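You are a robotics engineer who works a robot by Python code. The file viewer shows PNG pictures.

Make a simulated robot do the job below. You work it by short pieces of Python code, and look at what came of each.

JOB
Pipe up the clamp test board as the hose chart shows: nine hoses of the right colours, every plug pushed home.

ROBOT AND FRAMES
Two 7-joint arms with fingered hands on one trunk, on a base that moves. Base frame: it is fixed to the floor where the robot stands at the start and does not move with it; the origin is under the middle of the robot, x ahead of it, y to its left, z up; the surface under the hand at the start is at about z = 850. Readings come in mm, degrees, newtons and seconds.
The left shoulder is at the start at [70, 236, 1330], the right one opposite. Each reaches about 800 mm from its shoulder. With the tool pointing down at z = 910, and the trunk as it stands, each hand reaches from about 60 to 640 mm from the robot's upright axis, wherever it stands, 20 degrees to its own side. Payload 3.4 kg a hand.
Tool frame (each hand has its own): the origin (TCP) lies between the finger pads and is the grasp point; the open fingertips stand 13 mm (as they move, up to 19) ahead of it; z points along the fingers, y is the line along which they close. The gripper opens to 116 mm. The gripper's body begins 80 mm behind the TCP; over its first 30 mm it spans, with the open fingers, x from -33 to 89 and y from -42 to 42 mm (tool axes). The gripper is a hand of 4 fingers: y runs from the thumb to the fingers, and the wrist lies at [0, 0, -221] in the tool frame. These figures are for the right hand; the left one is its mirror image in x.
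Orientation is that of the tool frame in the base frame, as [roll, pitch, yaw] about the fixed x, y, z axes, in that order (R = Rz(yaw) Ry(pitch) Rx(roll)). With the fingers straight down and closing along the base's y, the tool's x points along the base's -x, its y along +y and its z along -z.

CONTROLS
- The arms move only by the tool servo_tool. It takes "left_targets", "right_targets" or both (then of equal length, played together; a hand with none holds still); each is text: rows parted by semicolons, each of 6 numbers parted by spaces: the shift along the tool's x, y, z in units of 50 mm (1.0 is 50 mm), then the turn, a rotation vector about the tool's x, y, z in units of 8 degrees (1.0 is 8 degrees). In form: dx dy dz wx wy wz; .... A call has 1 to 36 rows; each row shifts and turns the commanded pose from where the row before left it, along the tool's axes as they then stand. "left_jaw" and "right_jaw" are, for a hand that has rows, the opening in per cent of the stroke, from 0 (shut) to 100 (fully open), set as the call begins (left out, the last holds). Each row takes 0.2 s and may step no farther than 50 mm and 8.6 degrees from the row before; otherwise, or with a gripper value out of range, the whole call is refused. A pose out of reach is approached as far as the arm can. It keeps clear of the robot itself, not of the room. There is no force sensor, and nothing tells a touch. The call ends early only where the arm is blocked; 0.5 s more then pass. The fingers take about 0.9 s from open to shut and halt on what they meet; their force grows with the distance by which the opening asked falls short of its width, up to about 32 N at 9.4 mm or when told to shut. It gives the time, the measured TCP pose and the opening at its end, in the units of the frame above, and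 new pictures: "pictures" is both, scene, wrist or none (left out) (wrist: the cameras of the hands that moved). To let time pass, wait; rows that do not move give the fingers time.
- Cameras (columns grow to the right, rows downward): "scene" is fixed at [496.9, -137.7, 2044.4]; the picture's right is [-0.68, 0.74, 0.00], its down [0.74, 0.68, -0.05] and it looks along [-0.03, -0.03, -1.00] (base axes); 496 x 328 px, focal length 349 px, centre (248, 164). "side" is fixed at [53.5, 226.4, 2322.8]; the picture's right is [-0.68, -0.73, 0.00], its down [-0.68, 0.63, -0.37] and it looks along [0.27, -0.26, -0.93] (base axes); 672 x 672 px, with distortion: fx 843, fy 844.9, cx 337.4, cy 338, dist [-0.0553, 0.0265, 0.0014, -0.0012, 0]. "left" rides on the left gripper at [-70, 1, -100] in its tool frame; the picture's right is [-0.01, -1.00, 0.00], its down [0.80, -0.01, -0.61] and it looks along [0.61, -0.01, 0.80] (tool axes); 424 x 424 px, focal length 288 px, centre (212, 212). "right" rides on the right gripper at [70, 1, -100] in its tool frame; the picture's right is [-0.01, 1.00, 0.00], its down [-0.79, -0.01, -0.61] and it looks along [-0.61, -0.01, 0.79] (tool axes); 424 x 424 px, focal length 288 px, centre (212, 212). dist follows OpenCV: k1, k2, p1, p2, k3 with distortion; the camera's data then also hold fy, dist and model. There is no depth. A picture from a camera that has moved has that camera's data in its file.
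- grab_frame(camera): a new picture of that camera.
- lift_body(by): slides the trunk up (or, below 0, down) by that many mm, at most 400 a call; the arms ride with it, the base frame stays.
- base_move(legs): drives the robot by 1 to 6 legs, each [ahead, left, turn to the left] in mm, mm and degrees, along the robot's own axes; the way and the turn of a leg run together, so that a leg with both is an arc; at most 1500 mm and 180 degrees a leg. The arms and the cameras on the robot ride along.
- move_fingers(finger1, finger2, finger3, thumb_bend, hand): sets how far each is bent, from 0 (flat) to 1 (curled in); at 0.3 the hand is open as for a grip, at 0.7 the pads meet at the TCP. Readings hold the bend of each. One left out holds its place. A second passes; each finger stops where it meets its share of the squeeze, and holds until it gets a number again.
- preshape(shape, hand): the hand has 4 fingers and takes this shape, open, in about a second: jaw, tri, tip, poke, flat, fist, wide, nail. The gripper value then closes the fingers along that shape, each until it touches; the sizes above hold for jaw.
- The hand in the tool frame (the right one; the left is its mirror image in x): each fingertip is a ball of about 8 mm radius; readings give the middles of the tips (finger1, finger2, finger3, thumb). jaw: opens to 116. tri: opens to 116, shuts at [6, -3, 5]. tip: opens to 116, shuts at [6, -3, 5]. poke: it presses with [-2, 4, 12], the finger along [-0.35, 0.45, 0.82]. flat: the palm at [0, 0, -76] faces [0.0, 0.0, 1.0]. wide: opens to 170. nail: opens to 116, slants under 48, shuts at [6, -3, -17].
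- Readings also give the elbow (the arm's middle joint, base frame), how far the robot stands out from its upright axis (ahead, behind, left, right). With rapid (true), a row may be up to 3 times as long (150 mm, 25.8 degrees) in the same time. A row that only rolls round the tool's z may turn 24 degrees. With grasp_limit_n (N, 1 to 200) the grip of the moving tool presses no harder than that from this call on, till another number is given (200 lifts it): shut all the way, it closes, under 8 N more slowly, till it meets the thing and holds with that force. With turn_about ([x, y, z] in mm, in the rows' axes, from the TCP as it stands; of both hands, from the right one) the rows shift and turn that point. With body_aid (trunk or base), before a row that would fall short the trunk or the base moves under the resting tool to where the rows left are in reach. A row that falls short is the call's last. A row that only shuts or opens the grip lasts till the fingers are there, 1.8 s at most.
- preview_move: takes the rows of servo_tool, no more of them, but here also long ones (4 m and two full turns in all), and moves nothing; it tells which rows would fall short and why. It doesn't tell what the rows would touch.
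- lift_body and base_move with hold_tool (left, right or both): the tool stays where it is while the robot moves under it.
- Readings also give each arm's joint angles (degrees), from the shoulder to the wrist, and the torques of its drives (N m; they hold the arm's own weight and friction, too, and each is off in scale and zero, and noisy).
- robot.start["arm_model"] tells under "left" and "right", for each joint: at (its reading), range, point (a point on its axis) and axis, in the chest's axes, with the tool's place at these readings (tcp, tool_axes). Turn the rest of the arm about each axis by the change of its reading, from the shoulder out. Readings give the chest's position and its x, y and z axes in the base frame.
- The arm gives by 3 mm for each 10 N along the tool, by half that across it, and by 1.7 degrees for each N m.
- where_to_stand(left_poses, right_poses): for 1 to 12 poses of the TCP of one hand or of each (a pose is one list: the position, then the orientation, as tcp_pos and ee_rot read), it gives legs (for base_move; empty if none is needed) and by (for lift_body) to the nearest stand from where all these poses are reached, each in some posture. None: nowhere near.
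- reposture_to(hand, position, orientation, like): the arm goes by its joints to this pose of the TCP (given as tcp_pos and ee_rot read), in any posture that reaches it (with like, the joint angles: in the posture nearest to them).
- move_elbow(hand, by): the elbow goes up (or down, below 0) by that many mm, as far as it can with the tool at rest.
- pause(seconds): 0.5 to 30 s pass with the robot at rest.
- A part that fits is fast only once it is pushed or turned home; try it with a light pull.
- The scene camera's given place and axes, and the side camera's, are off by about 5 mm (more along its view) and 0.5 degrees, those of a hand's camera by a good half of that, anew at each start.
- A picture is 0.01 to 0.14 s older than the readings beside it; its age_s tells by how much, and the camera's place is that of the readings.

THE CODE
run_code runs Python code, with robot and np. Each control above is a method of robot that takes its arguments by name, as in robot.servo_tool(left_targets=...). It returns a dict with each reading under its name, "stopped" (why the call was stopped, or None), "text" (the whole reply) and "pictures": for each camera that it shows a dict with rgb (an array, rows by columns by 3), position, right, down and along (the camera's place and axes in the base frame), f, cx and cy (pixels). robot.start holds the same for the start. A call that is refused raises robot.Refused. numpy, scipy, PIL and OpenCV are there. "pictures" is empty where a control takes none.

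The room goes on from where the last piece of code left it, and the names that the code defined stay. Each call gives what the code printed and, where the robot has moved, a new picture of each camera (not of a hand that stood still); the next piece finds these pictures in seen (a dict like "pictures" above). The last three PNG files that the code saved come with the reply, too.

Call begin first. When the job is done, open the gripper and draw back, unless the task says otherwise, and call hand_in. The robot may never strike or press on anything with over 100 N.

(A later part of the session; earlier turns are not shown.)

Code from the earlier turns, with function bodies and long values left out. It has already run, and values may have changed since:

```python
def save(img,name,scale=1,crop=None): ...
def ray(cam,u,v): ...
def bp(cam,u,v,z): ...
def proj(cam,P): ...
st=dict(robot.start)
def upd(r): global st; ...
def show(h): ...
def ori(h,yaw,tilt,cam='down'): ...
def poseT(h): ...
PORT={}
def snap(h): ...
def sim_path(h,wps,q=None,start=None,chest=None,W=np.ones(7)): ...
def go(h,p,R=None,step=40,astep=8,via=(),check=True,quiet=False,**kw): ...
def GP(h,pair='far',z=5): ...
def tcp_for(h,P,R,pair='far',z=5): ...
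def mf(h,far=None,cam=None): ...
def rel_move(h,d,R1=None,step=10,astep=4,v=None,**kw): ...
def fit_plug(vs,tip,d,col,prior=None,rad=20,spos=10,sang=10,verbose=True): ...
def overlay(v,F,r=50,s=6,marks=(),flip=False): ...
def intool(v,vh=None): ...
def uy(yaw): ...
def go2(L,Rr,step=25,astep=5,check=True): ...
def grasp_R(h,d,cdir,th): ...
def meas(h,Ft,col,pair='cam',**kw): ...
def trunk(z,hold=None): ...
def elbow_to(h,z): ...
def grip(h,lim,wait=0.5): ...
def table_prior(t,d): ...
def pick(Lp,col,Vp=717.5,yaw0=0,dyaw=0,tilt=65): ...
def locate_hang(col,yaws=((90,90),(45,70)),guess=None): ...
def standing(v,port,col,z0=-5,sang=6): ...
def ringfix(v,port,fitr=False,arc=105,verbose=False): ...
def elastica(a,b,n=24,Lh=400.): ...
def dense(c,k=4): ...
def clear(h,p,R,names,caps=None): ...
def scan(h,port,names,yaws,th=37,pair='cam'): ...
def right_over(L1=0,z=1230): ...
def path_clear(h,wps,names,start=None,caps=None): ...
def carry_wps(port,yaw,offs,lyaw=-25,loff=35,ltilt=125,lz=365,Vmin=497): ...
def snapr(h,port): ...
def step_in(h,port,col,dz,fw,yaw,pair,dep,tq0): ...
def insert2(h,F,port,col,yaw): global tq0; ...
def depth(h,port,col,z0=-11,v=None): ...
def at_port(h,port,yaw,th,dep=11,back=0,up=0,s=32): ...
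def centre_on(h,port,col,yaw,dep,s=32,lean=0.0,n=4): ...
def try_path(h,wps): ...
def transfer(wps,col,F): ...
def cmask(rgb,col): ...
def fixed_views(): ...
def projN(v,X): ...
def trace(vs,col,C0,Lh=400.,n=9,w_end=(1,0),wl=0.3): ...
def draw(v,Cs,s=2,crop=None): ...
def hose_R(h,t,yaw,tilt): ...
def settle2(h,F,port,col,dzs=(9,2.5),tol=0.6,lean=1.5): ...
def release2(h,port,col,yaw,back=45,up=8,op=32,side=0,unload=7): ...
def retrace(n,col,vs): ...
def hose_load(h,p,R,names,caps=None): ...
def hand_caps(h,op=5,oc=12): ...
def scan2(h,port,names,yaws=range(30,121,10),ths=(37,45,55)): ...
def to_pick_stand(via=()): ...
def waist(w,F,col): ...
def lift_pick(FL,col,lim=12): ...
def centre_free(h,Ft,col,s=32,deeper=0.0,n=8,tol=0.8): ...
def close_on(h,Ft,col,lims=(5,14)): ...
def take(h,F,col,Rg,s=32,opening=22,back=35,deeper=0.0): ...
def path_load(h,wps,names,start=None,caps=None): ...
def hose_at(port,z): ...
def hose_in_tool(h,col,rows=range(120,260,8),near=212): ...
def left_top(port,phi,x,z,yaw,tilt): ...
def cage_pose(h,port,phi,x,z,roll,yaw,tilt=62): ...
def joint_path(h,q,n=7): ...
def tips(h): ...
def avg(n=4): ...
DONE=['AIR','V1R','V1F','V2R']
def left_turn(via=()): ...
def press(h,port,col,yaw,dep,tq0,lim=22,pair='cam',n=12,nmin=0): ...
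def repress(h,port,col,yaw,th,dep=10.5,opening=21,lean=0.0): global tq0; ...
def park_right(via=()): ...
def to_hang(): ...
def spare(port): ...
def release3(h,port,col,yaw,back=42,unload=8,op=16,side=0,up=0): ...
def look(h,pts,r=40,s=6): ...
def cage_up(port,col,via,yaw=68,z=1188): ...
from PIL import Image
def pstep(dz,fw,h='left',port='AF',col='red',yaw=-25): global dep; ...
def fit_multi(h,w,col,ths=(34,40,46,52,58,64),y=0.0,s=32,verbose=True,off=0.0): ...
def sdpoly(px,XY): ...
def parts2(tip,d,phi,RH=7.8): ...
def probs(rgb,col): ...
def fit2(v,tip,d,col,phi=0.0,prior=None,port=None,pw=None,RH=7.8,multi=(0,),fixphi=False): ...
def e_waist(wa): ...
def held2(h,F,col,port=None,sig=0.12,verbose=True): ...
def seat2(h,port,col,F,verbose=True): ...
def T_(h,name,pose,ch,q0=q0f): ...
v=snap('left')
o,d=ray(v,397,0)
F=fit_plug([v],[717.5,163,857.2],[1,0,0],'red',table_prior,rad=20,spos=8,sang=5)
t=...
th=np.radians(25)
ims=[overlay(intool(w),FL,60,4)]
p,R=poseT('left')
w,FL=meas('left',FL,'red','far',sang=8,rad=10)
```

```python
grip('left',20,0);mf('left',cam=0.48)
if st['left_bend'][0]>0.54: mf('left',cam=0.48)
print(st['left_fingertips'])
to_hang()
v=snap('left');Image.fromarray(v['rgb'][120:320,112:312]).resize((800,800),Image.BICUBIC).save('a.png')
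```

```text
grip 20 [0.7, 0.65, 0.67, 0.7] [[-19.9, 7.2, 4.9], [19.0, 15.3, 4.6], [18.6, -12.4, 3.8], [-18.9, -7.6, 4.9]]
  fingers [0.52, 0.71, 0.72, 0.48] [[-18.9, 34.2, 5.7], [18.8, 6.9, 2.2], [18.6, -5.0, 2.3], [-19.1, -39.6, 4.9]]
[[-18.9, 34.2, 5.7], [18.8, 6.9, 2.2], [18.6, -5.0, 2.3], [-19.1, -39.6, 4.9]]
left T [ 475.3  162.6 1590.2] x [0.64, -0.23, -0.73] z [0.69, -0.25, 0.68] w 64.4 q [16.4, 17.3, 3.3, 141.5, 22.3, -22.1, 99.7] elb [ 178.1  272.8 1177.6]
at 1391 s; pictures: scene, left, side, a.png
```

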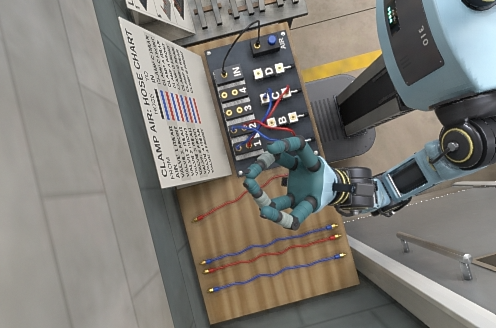

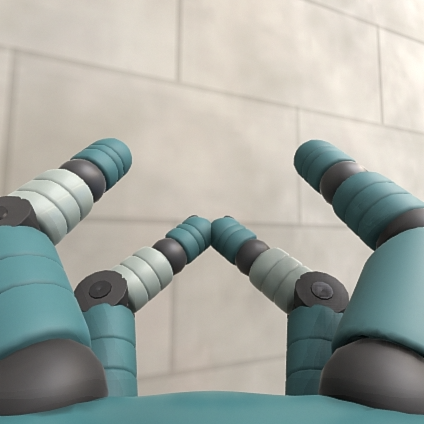

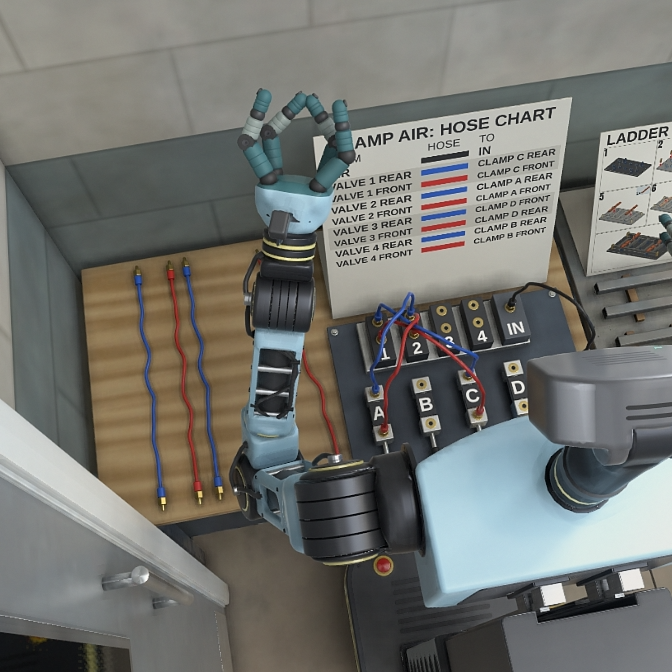

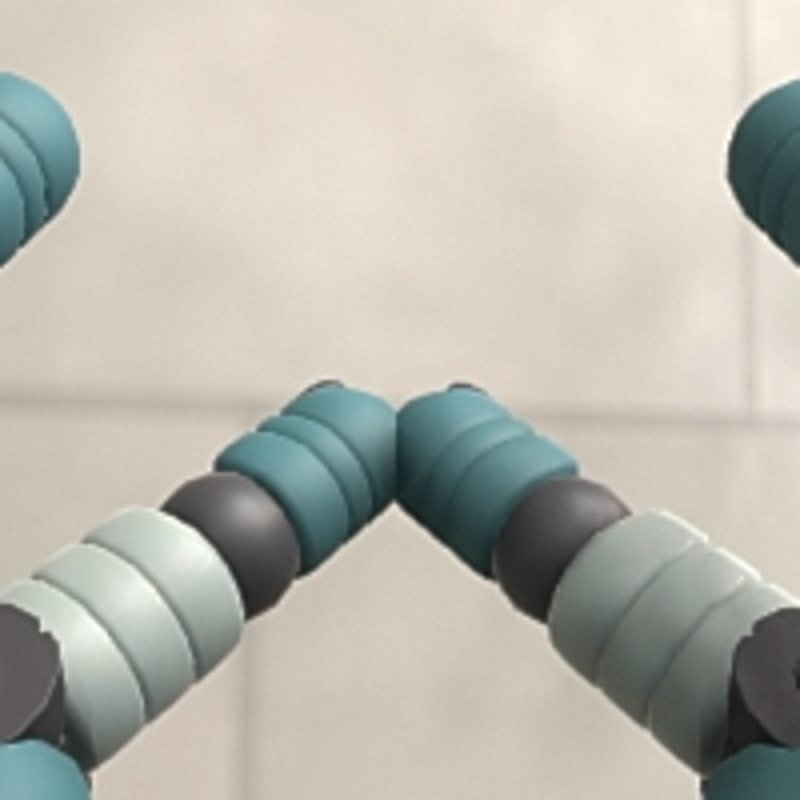

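```python
def far_gap(h='left'):
    t=st[h+'_fingertips'];return t[1][1]-t[2][1]
def down_to_pick(L0=240):
    wps=[([505,200,1400],ori('left',-5,125,'up')),([565,L0,1270],ori('left',0,100,'up')),([600,L0,1150],ori('left',0,70,'up'))]
    go('left',*wps[-1],via=wps[:-1],step=35,left_jaw=30,grasp_limit_n=200);trunk(1232,'right');show('left')
down_to_pick()
v=snap('left');Image.fromarray(v['rgb']).resize((848,848),Image.BICUBIC).save('a.png')
```

```text
left T [602.8 240.3 967.4] x [-0.34, 0.01, -0.94] z [0.94, -0.0, -0.34] w 35.0 q [-1.6, 8.9, 4.5, 111.8, 10.4, -40.3, 89.0] elb [101.6 238.5 960.2]
at 1398 s; pictures: scene, left, side, a.png
```

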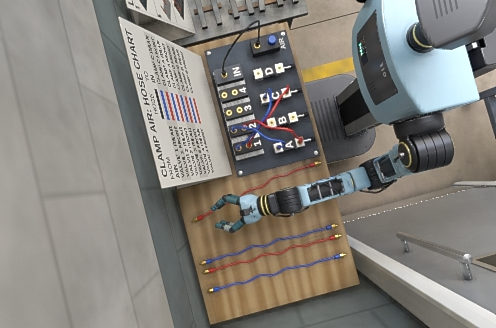

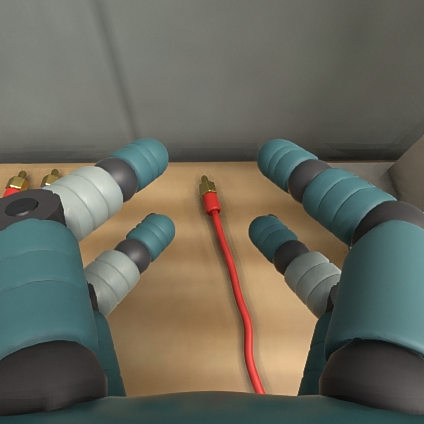

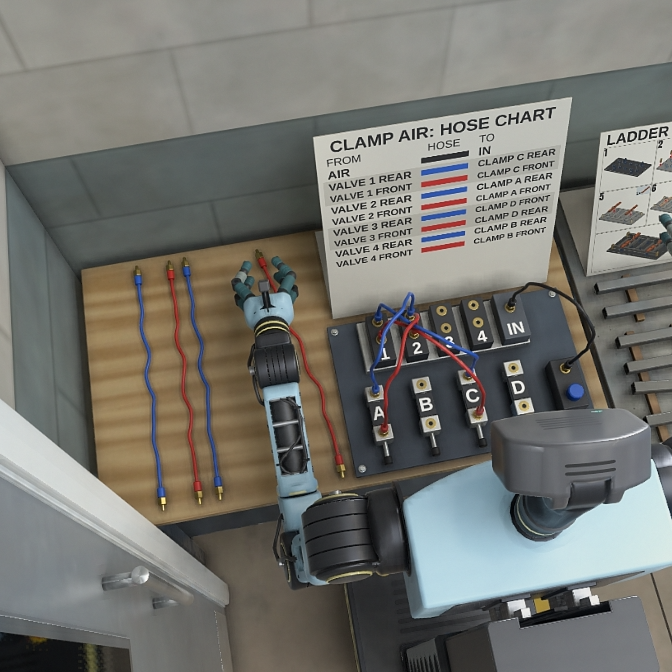

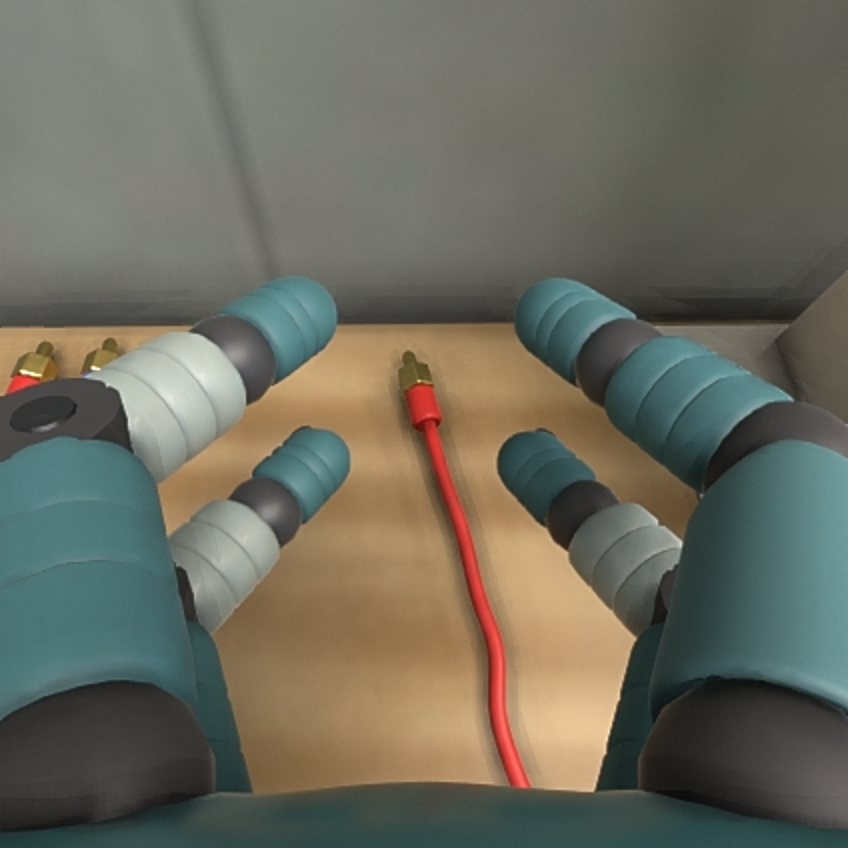

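```python
Tp=bp(v,204,176,857.2);Jp=bp(v,214,212,857.2);yw=np.degrees(np.arctan2(*(Tp-Jp)[1::-1]));print(Tp,Jp,yw)
FL,ims=pick(Tp[1],'red',Vp=Tp[0],yaw0=yw)
FL,i2=lift_pick(FL,'red',20);print(far_gap());save(np.hstack(ims+i2),'a.png')
```

```text
[711.  247.5 857.2] [670.5 238.1 857.2] 12.950274852437438
  fingers [0.49, 0.62, 0.63, 0.48] [[-18.9, 39.7, 4.8], [19.1, 18.6, 3.6], [18.6, -19.3, 4.0], [-19.5, -40.4, 5.2]]
plug [710.6 247.2 857. ] 13.5 [1.35]
  err [ 0.9 -0.  -0. ]
  in hand: s 33.4  beyond pads 1.4  y -0.2  th 24.4  side lean 0.1  width 63.6 sc [1.28]
     hex 5
  grip 5 [0.7, 0.69, 0.65, 0.7] [[-18.9, 8.5, 5.0], [19.9, 10.2, 4.0], [19.7, -15.3, 5.0], [-18.7, -4.2, 4.2]]
  grip 20 [0.71, 0.7, 0.66, 0.7] [[-18.5, 6.5, 4.4], [19.5, 8.7, 3.3], [18.5, -14.3, 4.9], [-19.5, -2.7, 4.0]]
  in hand: s 33.4  beyond pads 4.1  y -2.6  th 25.7  side lean 1.0  width 0.6 sc [1.14]
     hex 5
  waist 9.5
  fingers [0.58, 0.7, 0.65, 0.53] [[-19.5, 24.7, 6.2], [18.6, 9.0, 4.6], [19.2, -14.8, 5.6], [-18.8, -35.1, 5.7]]
  fingers [0.48, 0.7, 0.65, 0.48] [[-19.1, 39.9, 4.7], [18.6, 9.0, 4.6], [19.2, -14.8, 5.6], [-18.8, -40.4, 4.8]]
  in hand: s 32.2  beyond pads 2.1  y -2.1  th 25.5  side lean 1.5  width 64.4 sc [1.15]
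     hex 5
  waist 9.9
23.8
at 1411 s; pictures: scene, left, side, a.png
```

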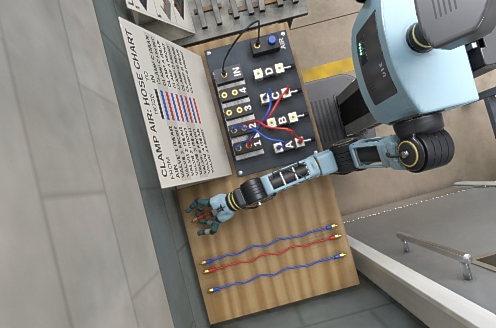

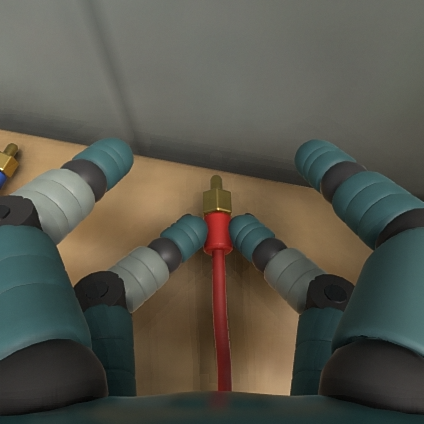

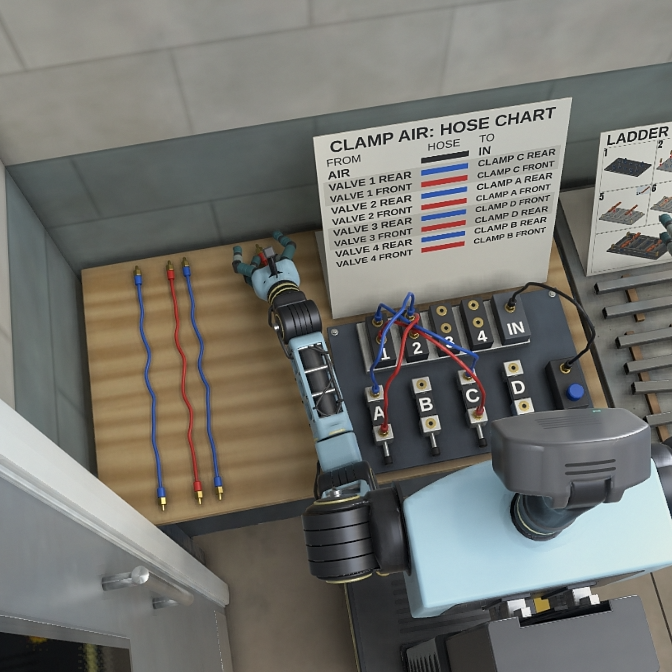

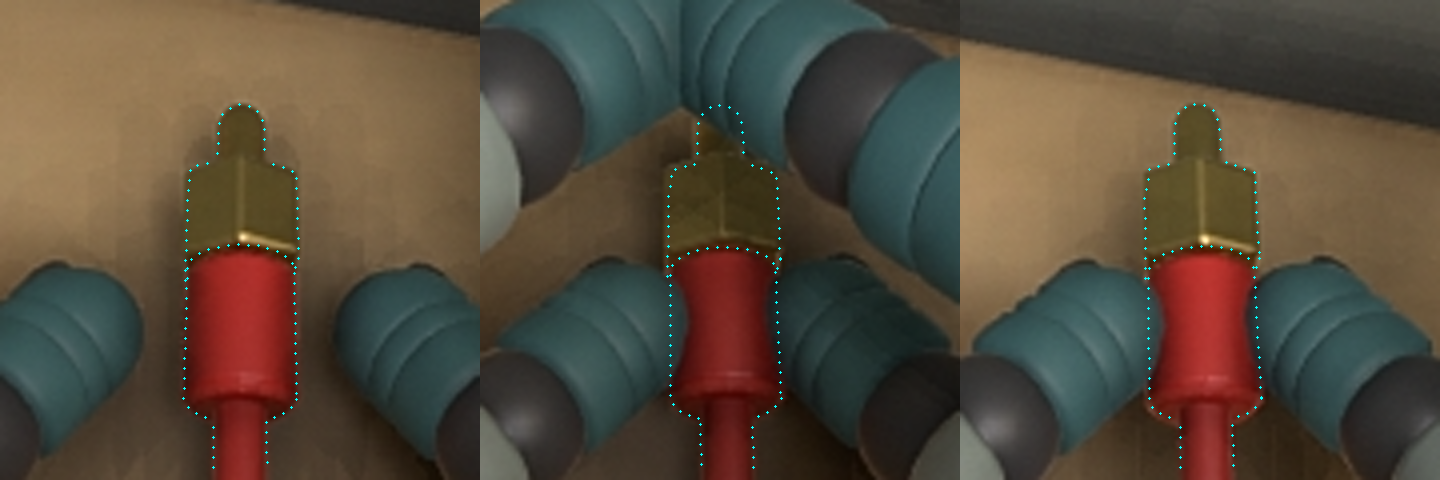

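```python
to_hang();print('gap',far_gap())
w,FL=meas('left',FL,'red','far',sang=6,rad=10);print('waist',waist(w,FL,'red'));save(overlay(intool(w),FL,60,5),'a.png')
```

```text
left T [ 476.9  164.  1594.4] x [0.64, -0.23, -0.73] z [0.69, -0.25, 0.68] w 64.7 q [17.8, 19.9, 2.8, 141.1, 18.7, -22.3, 105.2] elb [ 185.1  286.  1180. ]
gap 23.0
  in hand: s 32.3  beyond pads 2.0  y -1.8  th 28.2  side lean 1.5  width 64.7 sc [0.84]
     hex 0
waist 9.1
at 1423 s; pictures: scene, left, side, a.png
```

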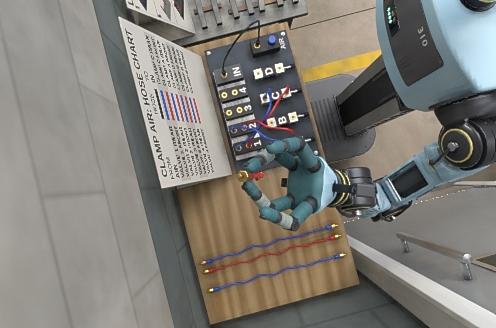

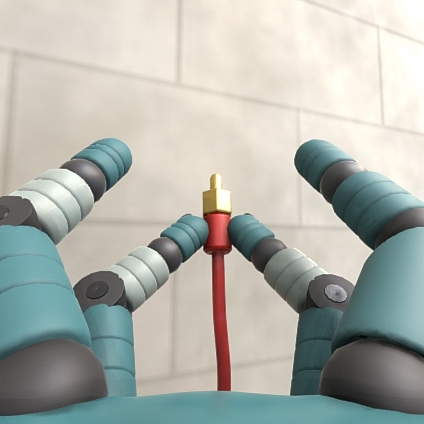

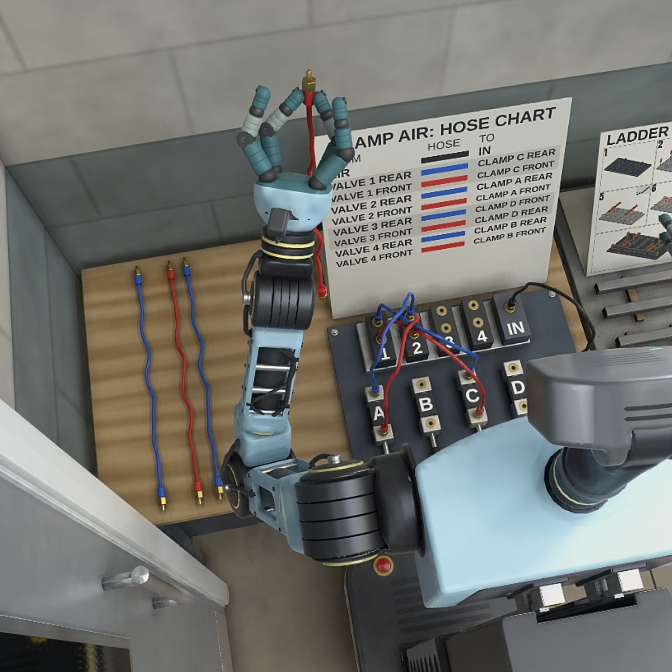

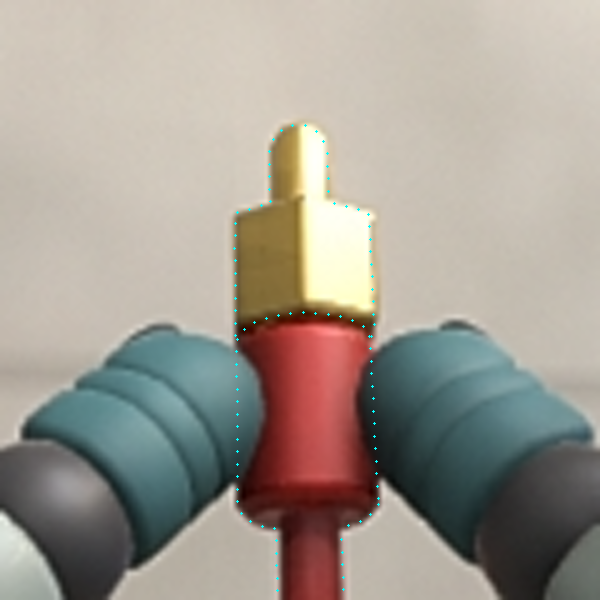

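```python
go('right',[440,-420,1200],ori('right',30,45),step=30);right_over();elbow_to('right',1290);show('right')
upd(robot.pause(seconds=6))
F,vs=locate_hang('red',yaws=((40,80),(80,80)));show('right')
save(np.hstack([overlay(v_,F,50,5,flip=True) for v_ in vs]),'a.png');print('left gap',far_gap())
```

```text
right T [ 449.    -1.1 1229.8] x [-0.33, -0.72, -0.62] z [0.25, 0.56, -0.79] w 43.0 q [47.9, 22.6, -49.6, 116.9, -123.4, 84.4, 94.7] elb [ 278.1 -366.3 1255. ]
right T [ 449.1   -1.5 1229.6] x [-0.33, -0.72, -0.62] z [0.26, 0.56, -0.79] w 43.0 q [54.8, 27.3, -56.6, 117.0, -119.0, 78.3, 98.5] elb [ 288.9 -384.8 1280.3]
  left at [ 477.9  165.4 1592.1] chest [   9.   -41.8 1414.6]
  left at [ 476.4  165.1 1591.3] chest [   9.4  -42.3 1414.6]
hang [ 478.2  163.1 1129.5] [-1.7  2.4 -0. ] [0.003, 0.01, -1.0] [1.15, 1.13]
right T [ 469.9   92.8 1184.5] x [-0.14, -0.77, -0.62] z [0.11, 0.61, -0.79] w 42.9 q [59.0, 11.1, -64.8, 92.5, -114.1, 69.6, 78.8] elb [ 312.8 -307.1 1284.6]
left gap 23.0
at 1447 s; pictures: scene, right, side, a.png
```

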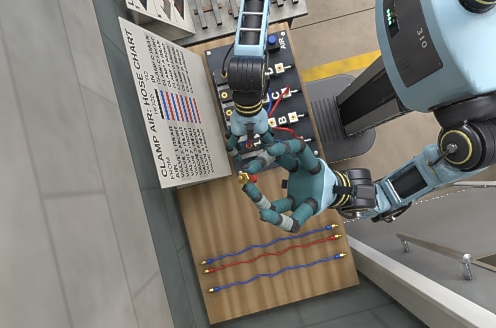

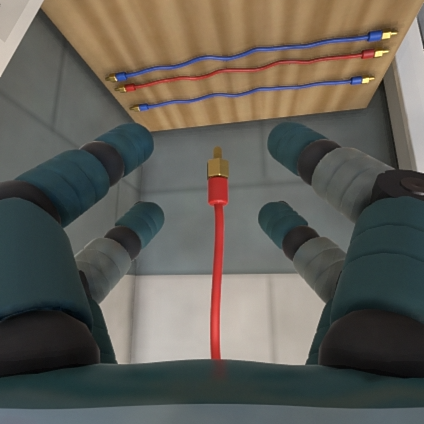

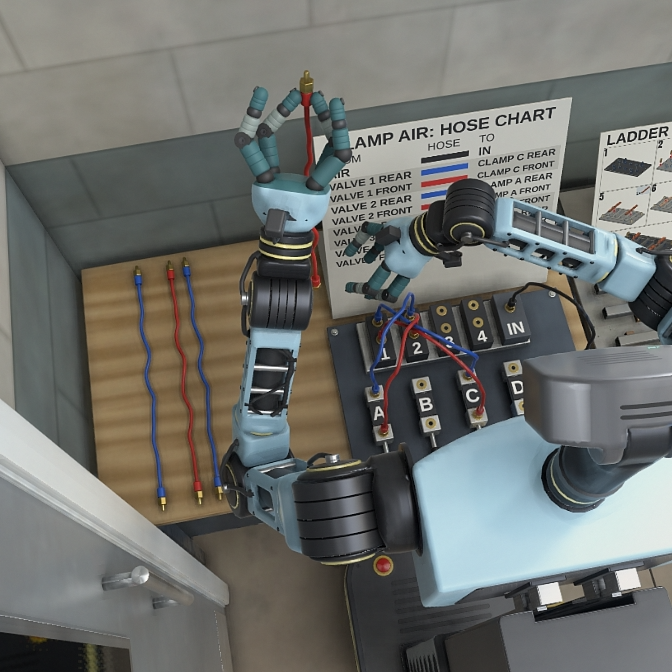

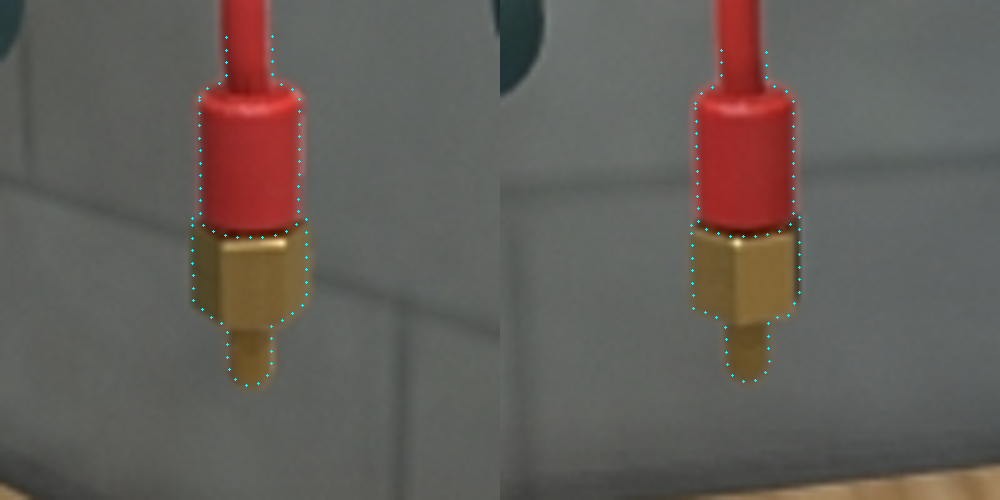

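```python
FR,ims=take('right',F,'red',grasp_R('right',F['d'],-uy(65),45),deeper=0.3)
v,F2=held2('right',FR,'red');save(np.hstack(ims+[overlay(intool(v),F2,55,4,flip=True)]),'a.png');print('left gap',far_gap())
```

```text
along -0.8 toward cam -1.2 y 0.7  swing 0.7 [1.18]
  along -0.9 toward cam -0.5 y 0.9  swing 1.0 [1.16]
  grip 5 [0.66, 0.71, 0.71, 0.68] [[19.7, 13.9, 4.7], [-19.4, 5.9, 3.7], [-19.2, -6.1, 3.9], [18.4, -9.9, 4.3]]
  in hand: s 31.1  beyond pads -0.3  y 0.3  th 45.6  side lean -2.3  width 5.1 sc [1.1]
     hex -17
     waist 11.5
  grip 14 [0.66, 0.72, 0.71, 0.68] [[19.7, 13.9, 4.7], [-18.8, 4.4, 3.5], [-18.9, -4.5, 3.4], [17.9, -10.1, 3.9]]
  in hand: s 31.2  beyond pads -0.4  y 0.4  th 45.8  side lean -2.3  width 5.0 sc [1.13]
     hex -16
     waist 10.7
waist 10.8 ring None  in hand: s 31.4  beyond pads 0.3  y -0.1  th 59.8  side lean -3.1  width 5.0 sc [183.1]
left gap 23.2
at 1455 s; pictures: scene, right, side, a.png
```

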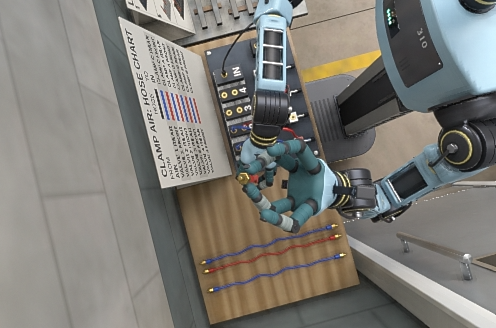

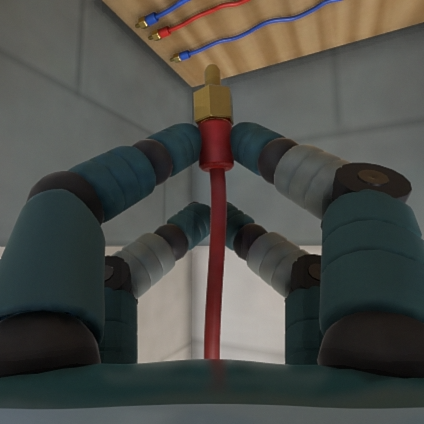

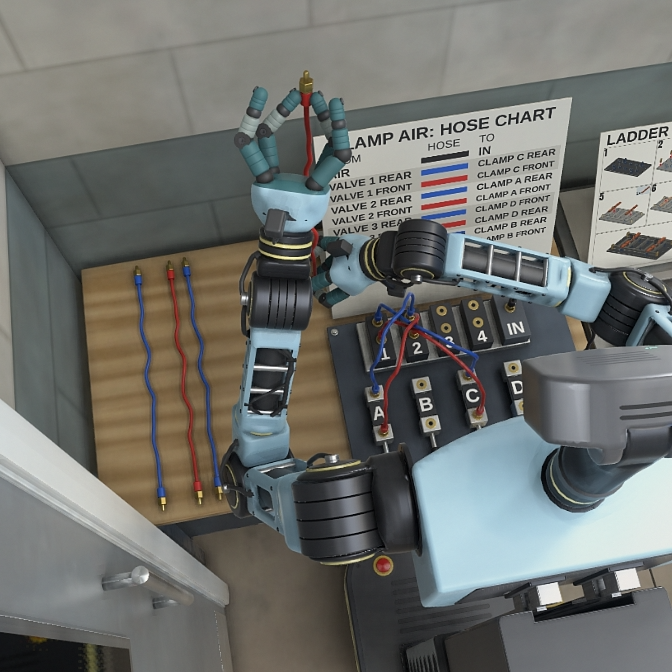

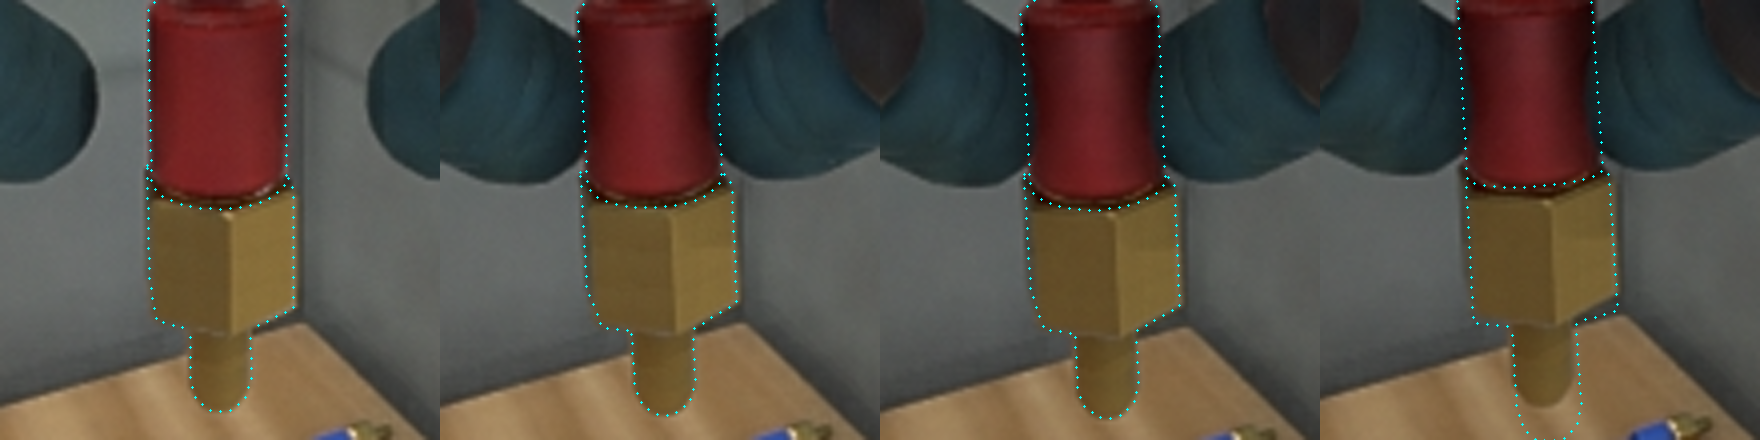

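```python
for offs in ([(10,-20,215,60),(10,-15,110),(10,-5,35),(3,0,14)],[(0,-30,215,60),(0,-25,110),(5,-8,35),(3,0,14)],[(0,0,215,55),(0,0,110),(0,0,35),(0,0,14)]):
    Lw,Rw=carry_wps('V3F',50,offs,loff=25,Vmin=480,lz=378)
    print(offs);print(path_load('right',Rw,DONE))
print(Lw[0][0],Lw[-1][0],Rw[-1][0])
o=sim_path('right',Rw);print(o[-1][0],o[-1][1],max(x[2] for x in o));o=sim_path('left',Lw);print(o[-1][0],o[-1][1],max(x[2] for x in o))
```

```text
[(10, -20, 215, 60), (10, -15, 110), (10, -5, 35), (3, 0, 14)]
['F 0.0  cap0 z0 | gap 71 chart 146', 'F 0.0  cap0 z0 | gap 30 chart 116', 'F 0.0  cap0 z0 | gap 24 chart 96', 'F 0.0  cap0 z0 | gap 23 chart 88']
[(0, -30, 215, 60), (0, -25, 110), (5, -8, 35), (3, 0, 14)]
['F 0.0  cap0 z0 | gap 74 chart 134', 'F 0.0  cap0 z0 | gap 25 chart 103', 'F 0.0  cap0 z0 | gap 24 chart 91', 'F 0.0  cap0 z0 | gap 23 chart 88']
[(0, 0, 215, 55), (0, 0, 110), (0, 0, 35), (0, 0, 14)]
['F 0.0  cap0 z0 | gap 69 chart 146', 'F 0.0  cap0 z0 | gap 41 chart 121', 'F 0.0  cap0 z0 | gap 28 chart 94', 'F 0.0  cap0 z0 | gap 24 chart 86']
[ 480.   -37.6 1566.2] [ 480.   -38.3 1350.2] [471.8 -63.3 972.2]
[  27.    35.6  -65.9   96.8 -143.6   32.7   97.8] [ 190.7 -417.4 1209. ] 7.03556993118358e-06
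[-11.9  -5.  -27.2 119.2 -17.7  14.7  98.2] [  46.3  157.2 1143.7] 1.5609003291660583e-06
at 1455 s; pictures: none, as the robot has not moved
```

```python
go2(Lw[:1],Rw[:1],step=18,astep=4);go2(Lw[1:],Rw[1:],step=14,astep=4)
rel_move('left',[0,0,-6],step=6);print('spare',spare('V3F'),'left gap',far_gap())
w,FR=meas('right',FR,'red',sang=3);v,F2=held2('right',FR,'red','V3F')
save(np.hstack([overlay(intool(w),FR,60,5,flip=True),overlay(intool(v),F2,60,5,[proj(v,PORT['V3F'])],flip=True)]),'a.png')
```

```text
spare 15.024623862690191 left gap 23.2
  in hand: s 31.0  beyond pads -1.1  y 0.1  th 45.5  side lean -2.9  width 5.0 sc [1.11]
     hex -22
waist 10.4 ring [-0.7 -0.4]  in hand: s 31.4  beyond pads 1.0  y 0.2  th 48.5  side lean -2.7  width 5.0 sc [124.3]
     tip-port [ 0.5  0.5 13. ] lean [-1.7 -2.2]
at 1463 s; pictures: scene, right, left, side, a.png
```

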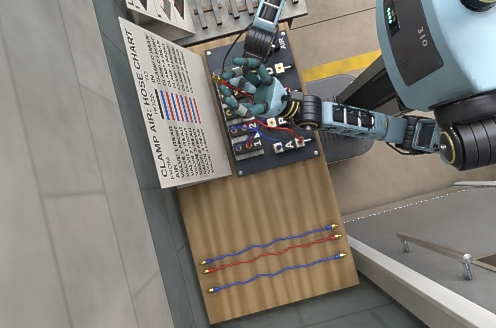

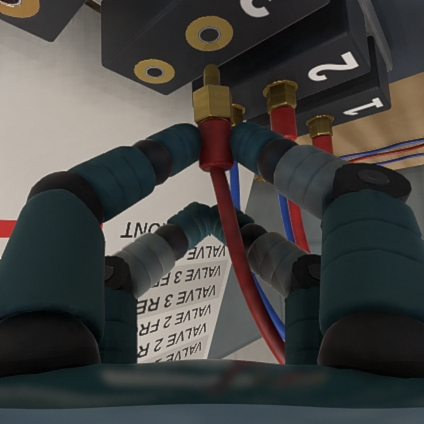

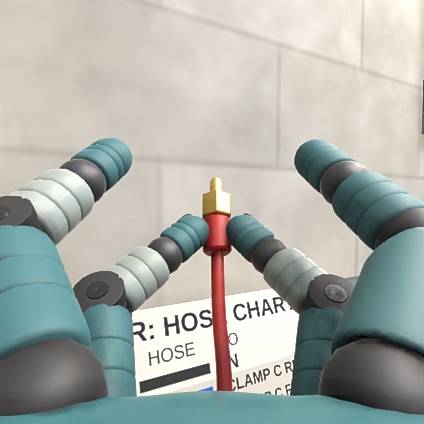

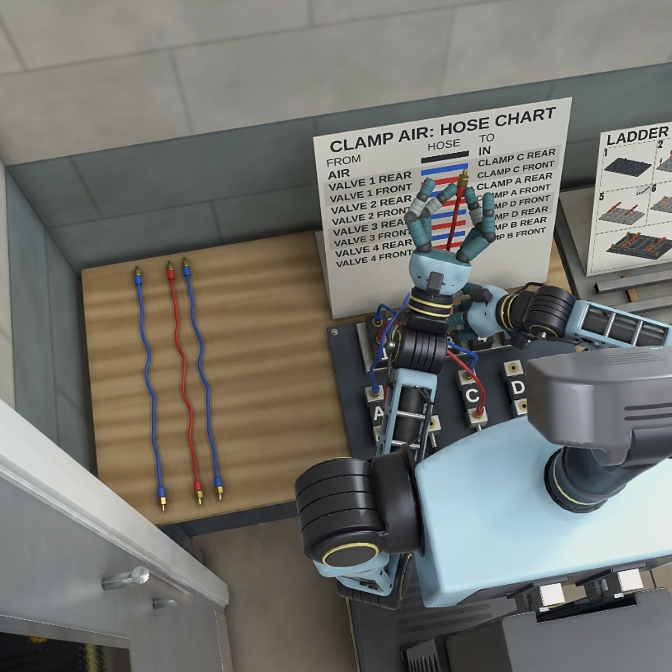

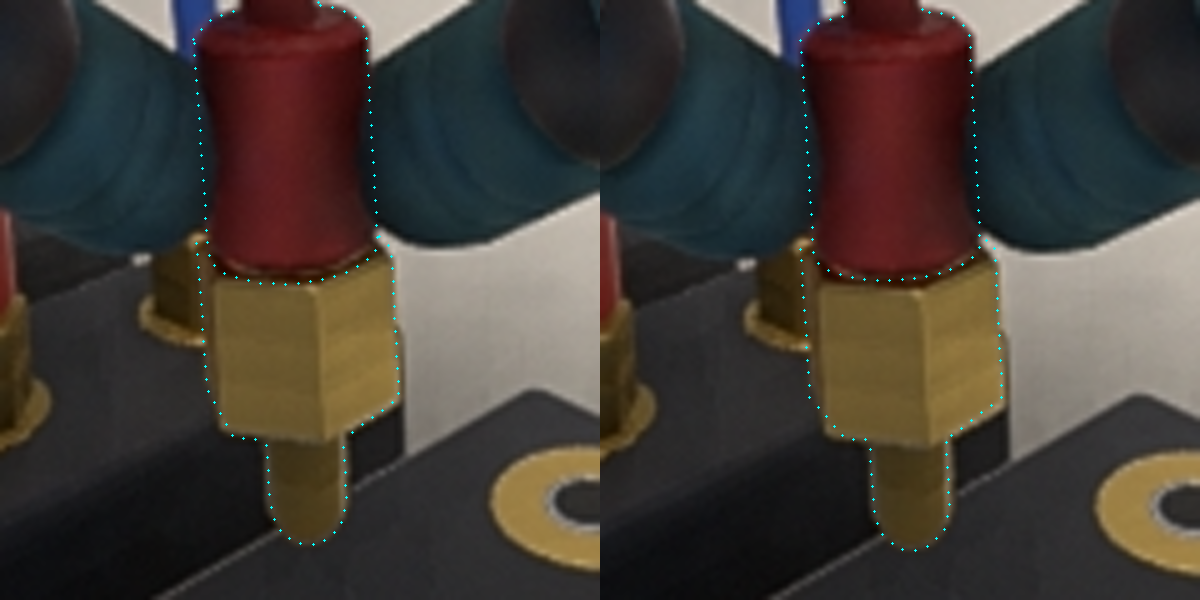

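```python
rel_move('left',[0,0,4],step=6)
dep,ims=insert2('right',FR,'V3F','red',50);save(np.hstack(ims),'a.png');print('left gap',far_gap())
```

```text
ring [-0.5 -1.2] [1.13]  tip-port [-0.7 -0.2 10.2] lean [0.3 0.1] tool [41.8  0.2 24.8] th 45.5 w 5.0
  ring [-1.1 -2. ] [1.12]  tip-port [1.2 1.2 1.7] lean [0.8 0.7] tool [41.3 -0.  25.6] th 44.7 w 5.0
  ring [-1.  0.] [1.12]  tip-port [-0.1 -0.8  3.6] lean [0.8 0.7] tool [41.3  0.1 25.6] th 44.7 w 5.0
  ring [-1.3 -1.3] [1.1]  tip-port [0.6 0.5 1.6] lean [0.9 1.1] tool [41.2  0.1 25.5] th 44.3 w 5.0
  ring [-1.2 -1.3] [1.11]  tip-port [0.3 0.7 1.4] lean [0.7 1.1] tool [41.2  0.2 25.7] th 44.5 w 5.0
  in hand: s 31.0  beyond pads -1.0  y 0.2  th 44.5  side lean -2.6  width 5.0 sc [1.11]
  depth 0.5 F [ 0.5 -1.3  1.5] gap 24.0   in hand: s 31.5  beyond pads 0.3  y 0.1  th 45.4  side lean -2.6  width 5.0 sc []
  depth 3.4 F [ 0.2 -1.6  4.2] gap 24.0   in hand: s 31.1  beyond pads -0.4  y -0.4  th 45.5  side lean -3.5  width 5.0 sc []
  depth 4.3 F [ 0.3 -0.8  5.4] gap 21.7   in hand: s 31.7  beyond pads 1.0  y -0.5  th 45.2  side lean -4.0  width 5.6 sc []
  depth 6.2 F [ 0.6 -1.7  7.7] gap 21.7   in hand: s 31.2  beyond pads 0.3  y -0.5  th 45.3  side lean -4.2  width 5.6 sc []
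  depth 7.3 F [ 1.6 -1.   9.4] gap 23.5   in hand: s 30.8  beyond pads -0.6  y -0.6  th 45.2  side lean -4.4  width 5.7 sc []
  depth 8.1 F [ 3.  -0.4 12.4] gap 22.5   in hand: s 30.5  beyond pads 0.2  y -0.7  th 45.2  side lean -4.4  width 5.8 sc []
  depth 11.2 F [ 3.6 -0.8  9.8] gap 22.0   in hand: s 30.1  beyond pads -1.1  y -0.5  th 45.4  side lean -3.8  width 5.7 sc []
  depth 11.1 F [ 4.7  0.9 11.9] gap 22.0   in hand: s 29.9  beyond pads 1.0  y -0.1  th 46.7  side lean -3.4  width 5.7 sc []
  depth 12.1 F [ 5.9 -0.2 18. ] gap 22.0   in hand: s 28.8  beyond pads -1.9  y -0.0  th 46.2  side lean -3.1  width 6.4 sc []
  depth 11.2 F [ 6.  -1.4 19.3] gap 22.9   in hand: s 28.0  beyond pads -0.0  y 0.5  th 47.0  side lean -3.2  width 6.7 sc []
left gap 23.2
at 1476 s; pictures: scene, right, left, side, a.png
```

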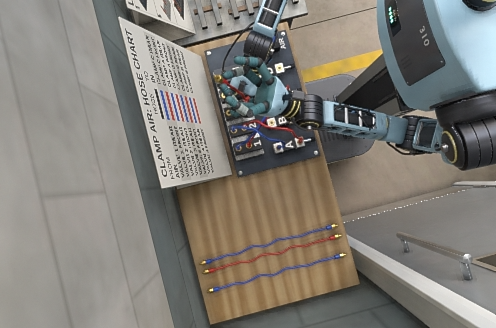

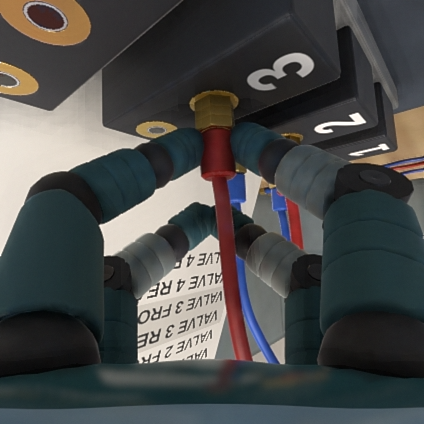

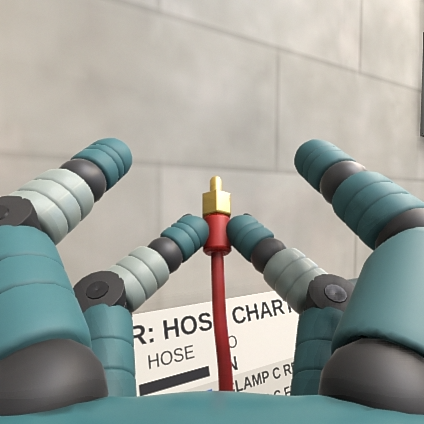

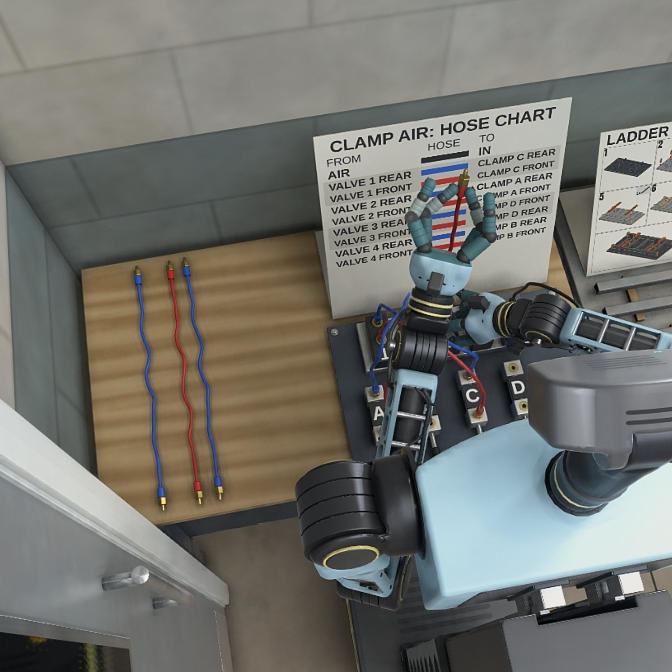

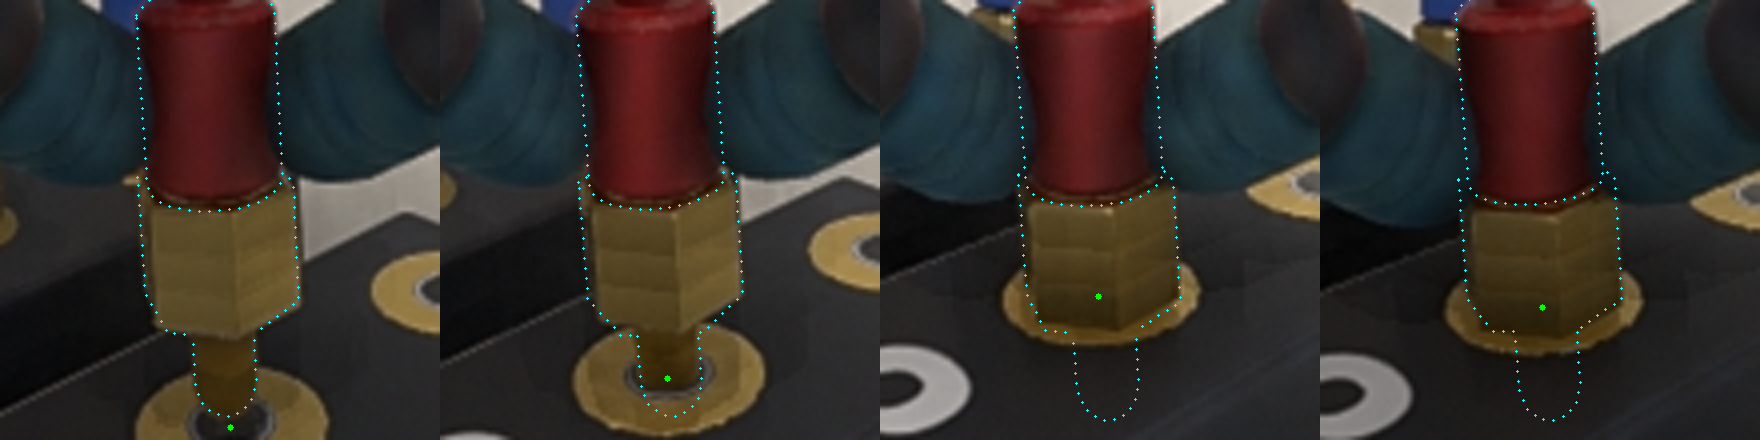

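```python
release3('right','V3F','red',50,back=42,unload=7,op=20)
ims=look('right',[('V3F','red')]);print('spare',spare('V3F'),far_gap())
wps=[at_port('right','V3F',58,48,back=50,up=28)];print(path_load('right',wps,DONE,caps=hand_caps('right',18,18)))
go('right',*wps[-1],step=12)
ims+=look('right',[('V3F','red'),('V2F','red'),('V2R','blue'),('V1F','red')]);save(np.hstack(ims),'a.png')
```

```text
open [[19.5, 21.3, 5.0], [-19.2, 18.1, 4.7], [-18.9, -17.8, 5.5], [19.1, -19.7, 5.2]]
  (no ring)
V3F 12.1
spare 11.52854320917794 23.2
['F 0.1 AIR cap18 z1087 | gap -5 chart 98']
  (no ring)
V3F 11.5
  (no ring)
V2F 11.3
  (no ring)
V2R 11.4
  (no ring)
V1F 15.7
at 1482 s; pictures: scene, right, side
```

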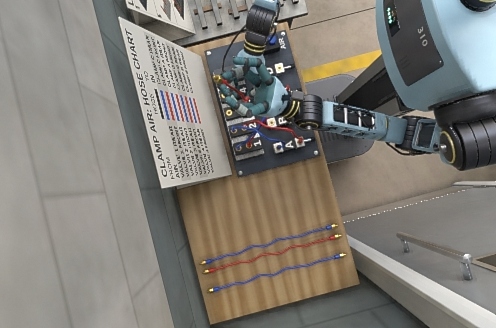

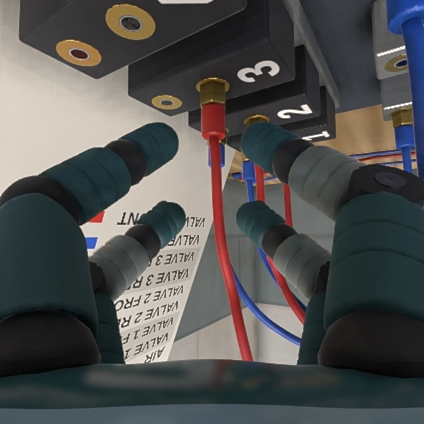

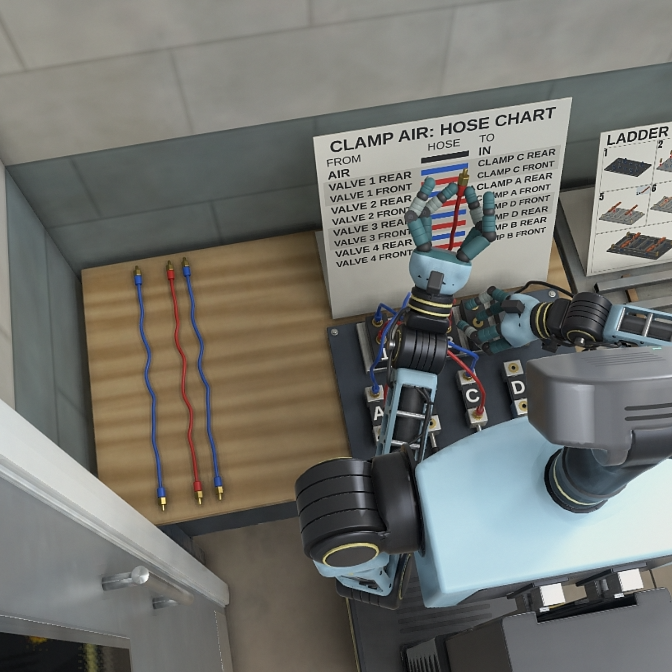

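```python
wps=[at_port('right','V3F',52,46,back=44,up=32)];print(path_load('right',wps,DONE,caps=hand_caps('right',38,38)))
go('right',*wps[-1],step=12,right_jaw=48);upd(robot.pause(seconds=0.5))
v=snap('right');ims=look('right',[('V3F','red'),('V2F','red'),('V2R','blue')],r=35,s=8);save(np.hstack(ims),'a.png')
print([ (p_,ringfix(v,p_)[1]) for p_ in ('V3R','V4R','V4F')])
```

```text
['F 0.0  cap0 z0 | gap 3 chart 92']
V3F 11.2
  (no ring)
V2F 11.6
  (no ring)
V2R 11.4
[('V3R', None), ('V4R', array([-0.8,  0.1])), ('V4F', None)]
at 1483 s; pictures: scene, right, side, a.png
```

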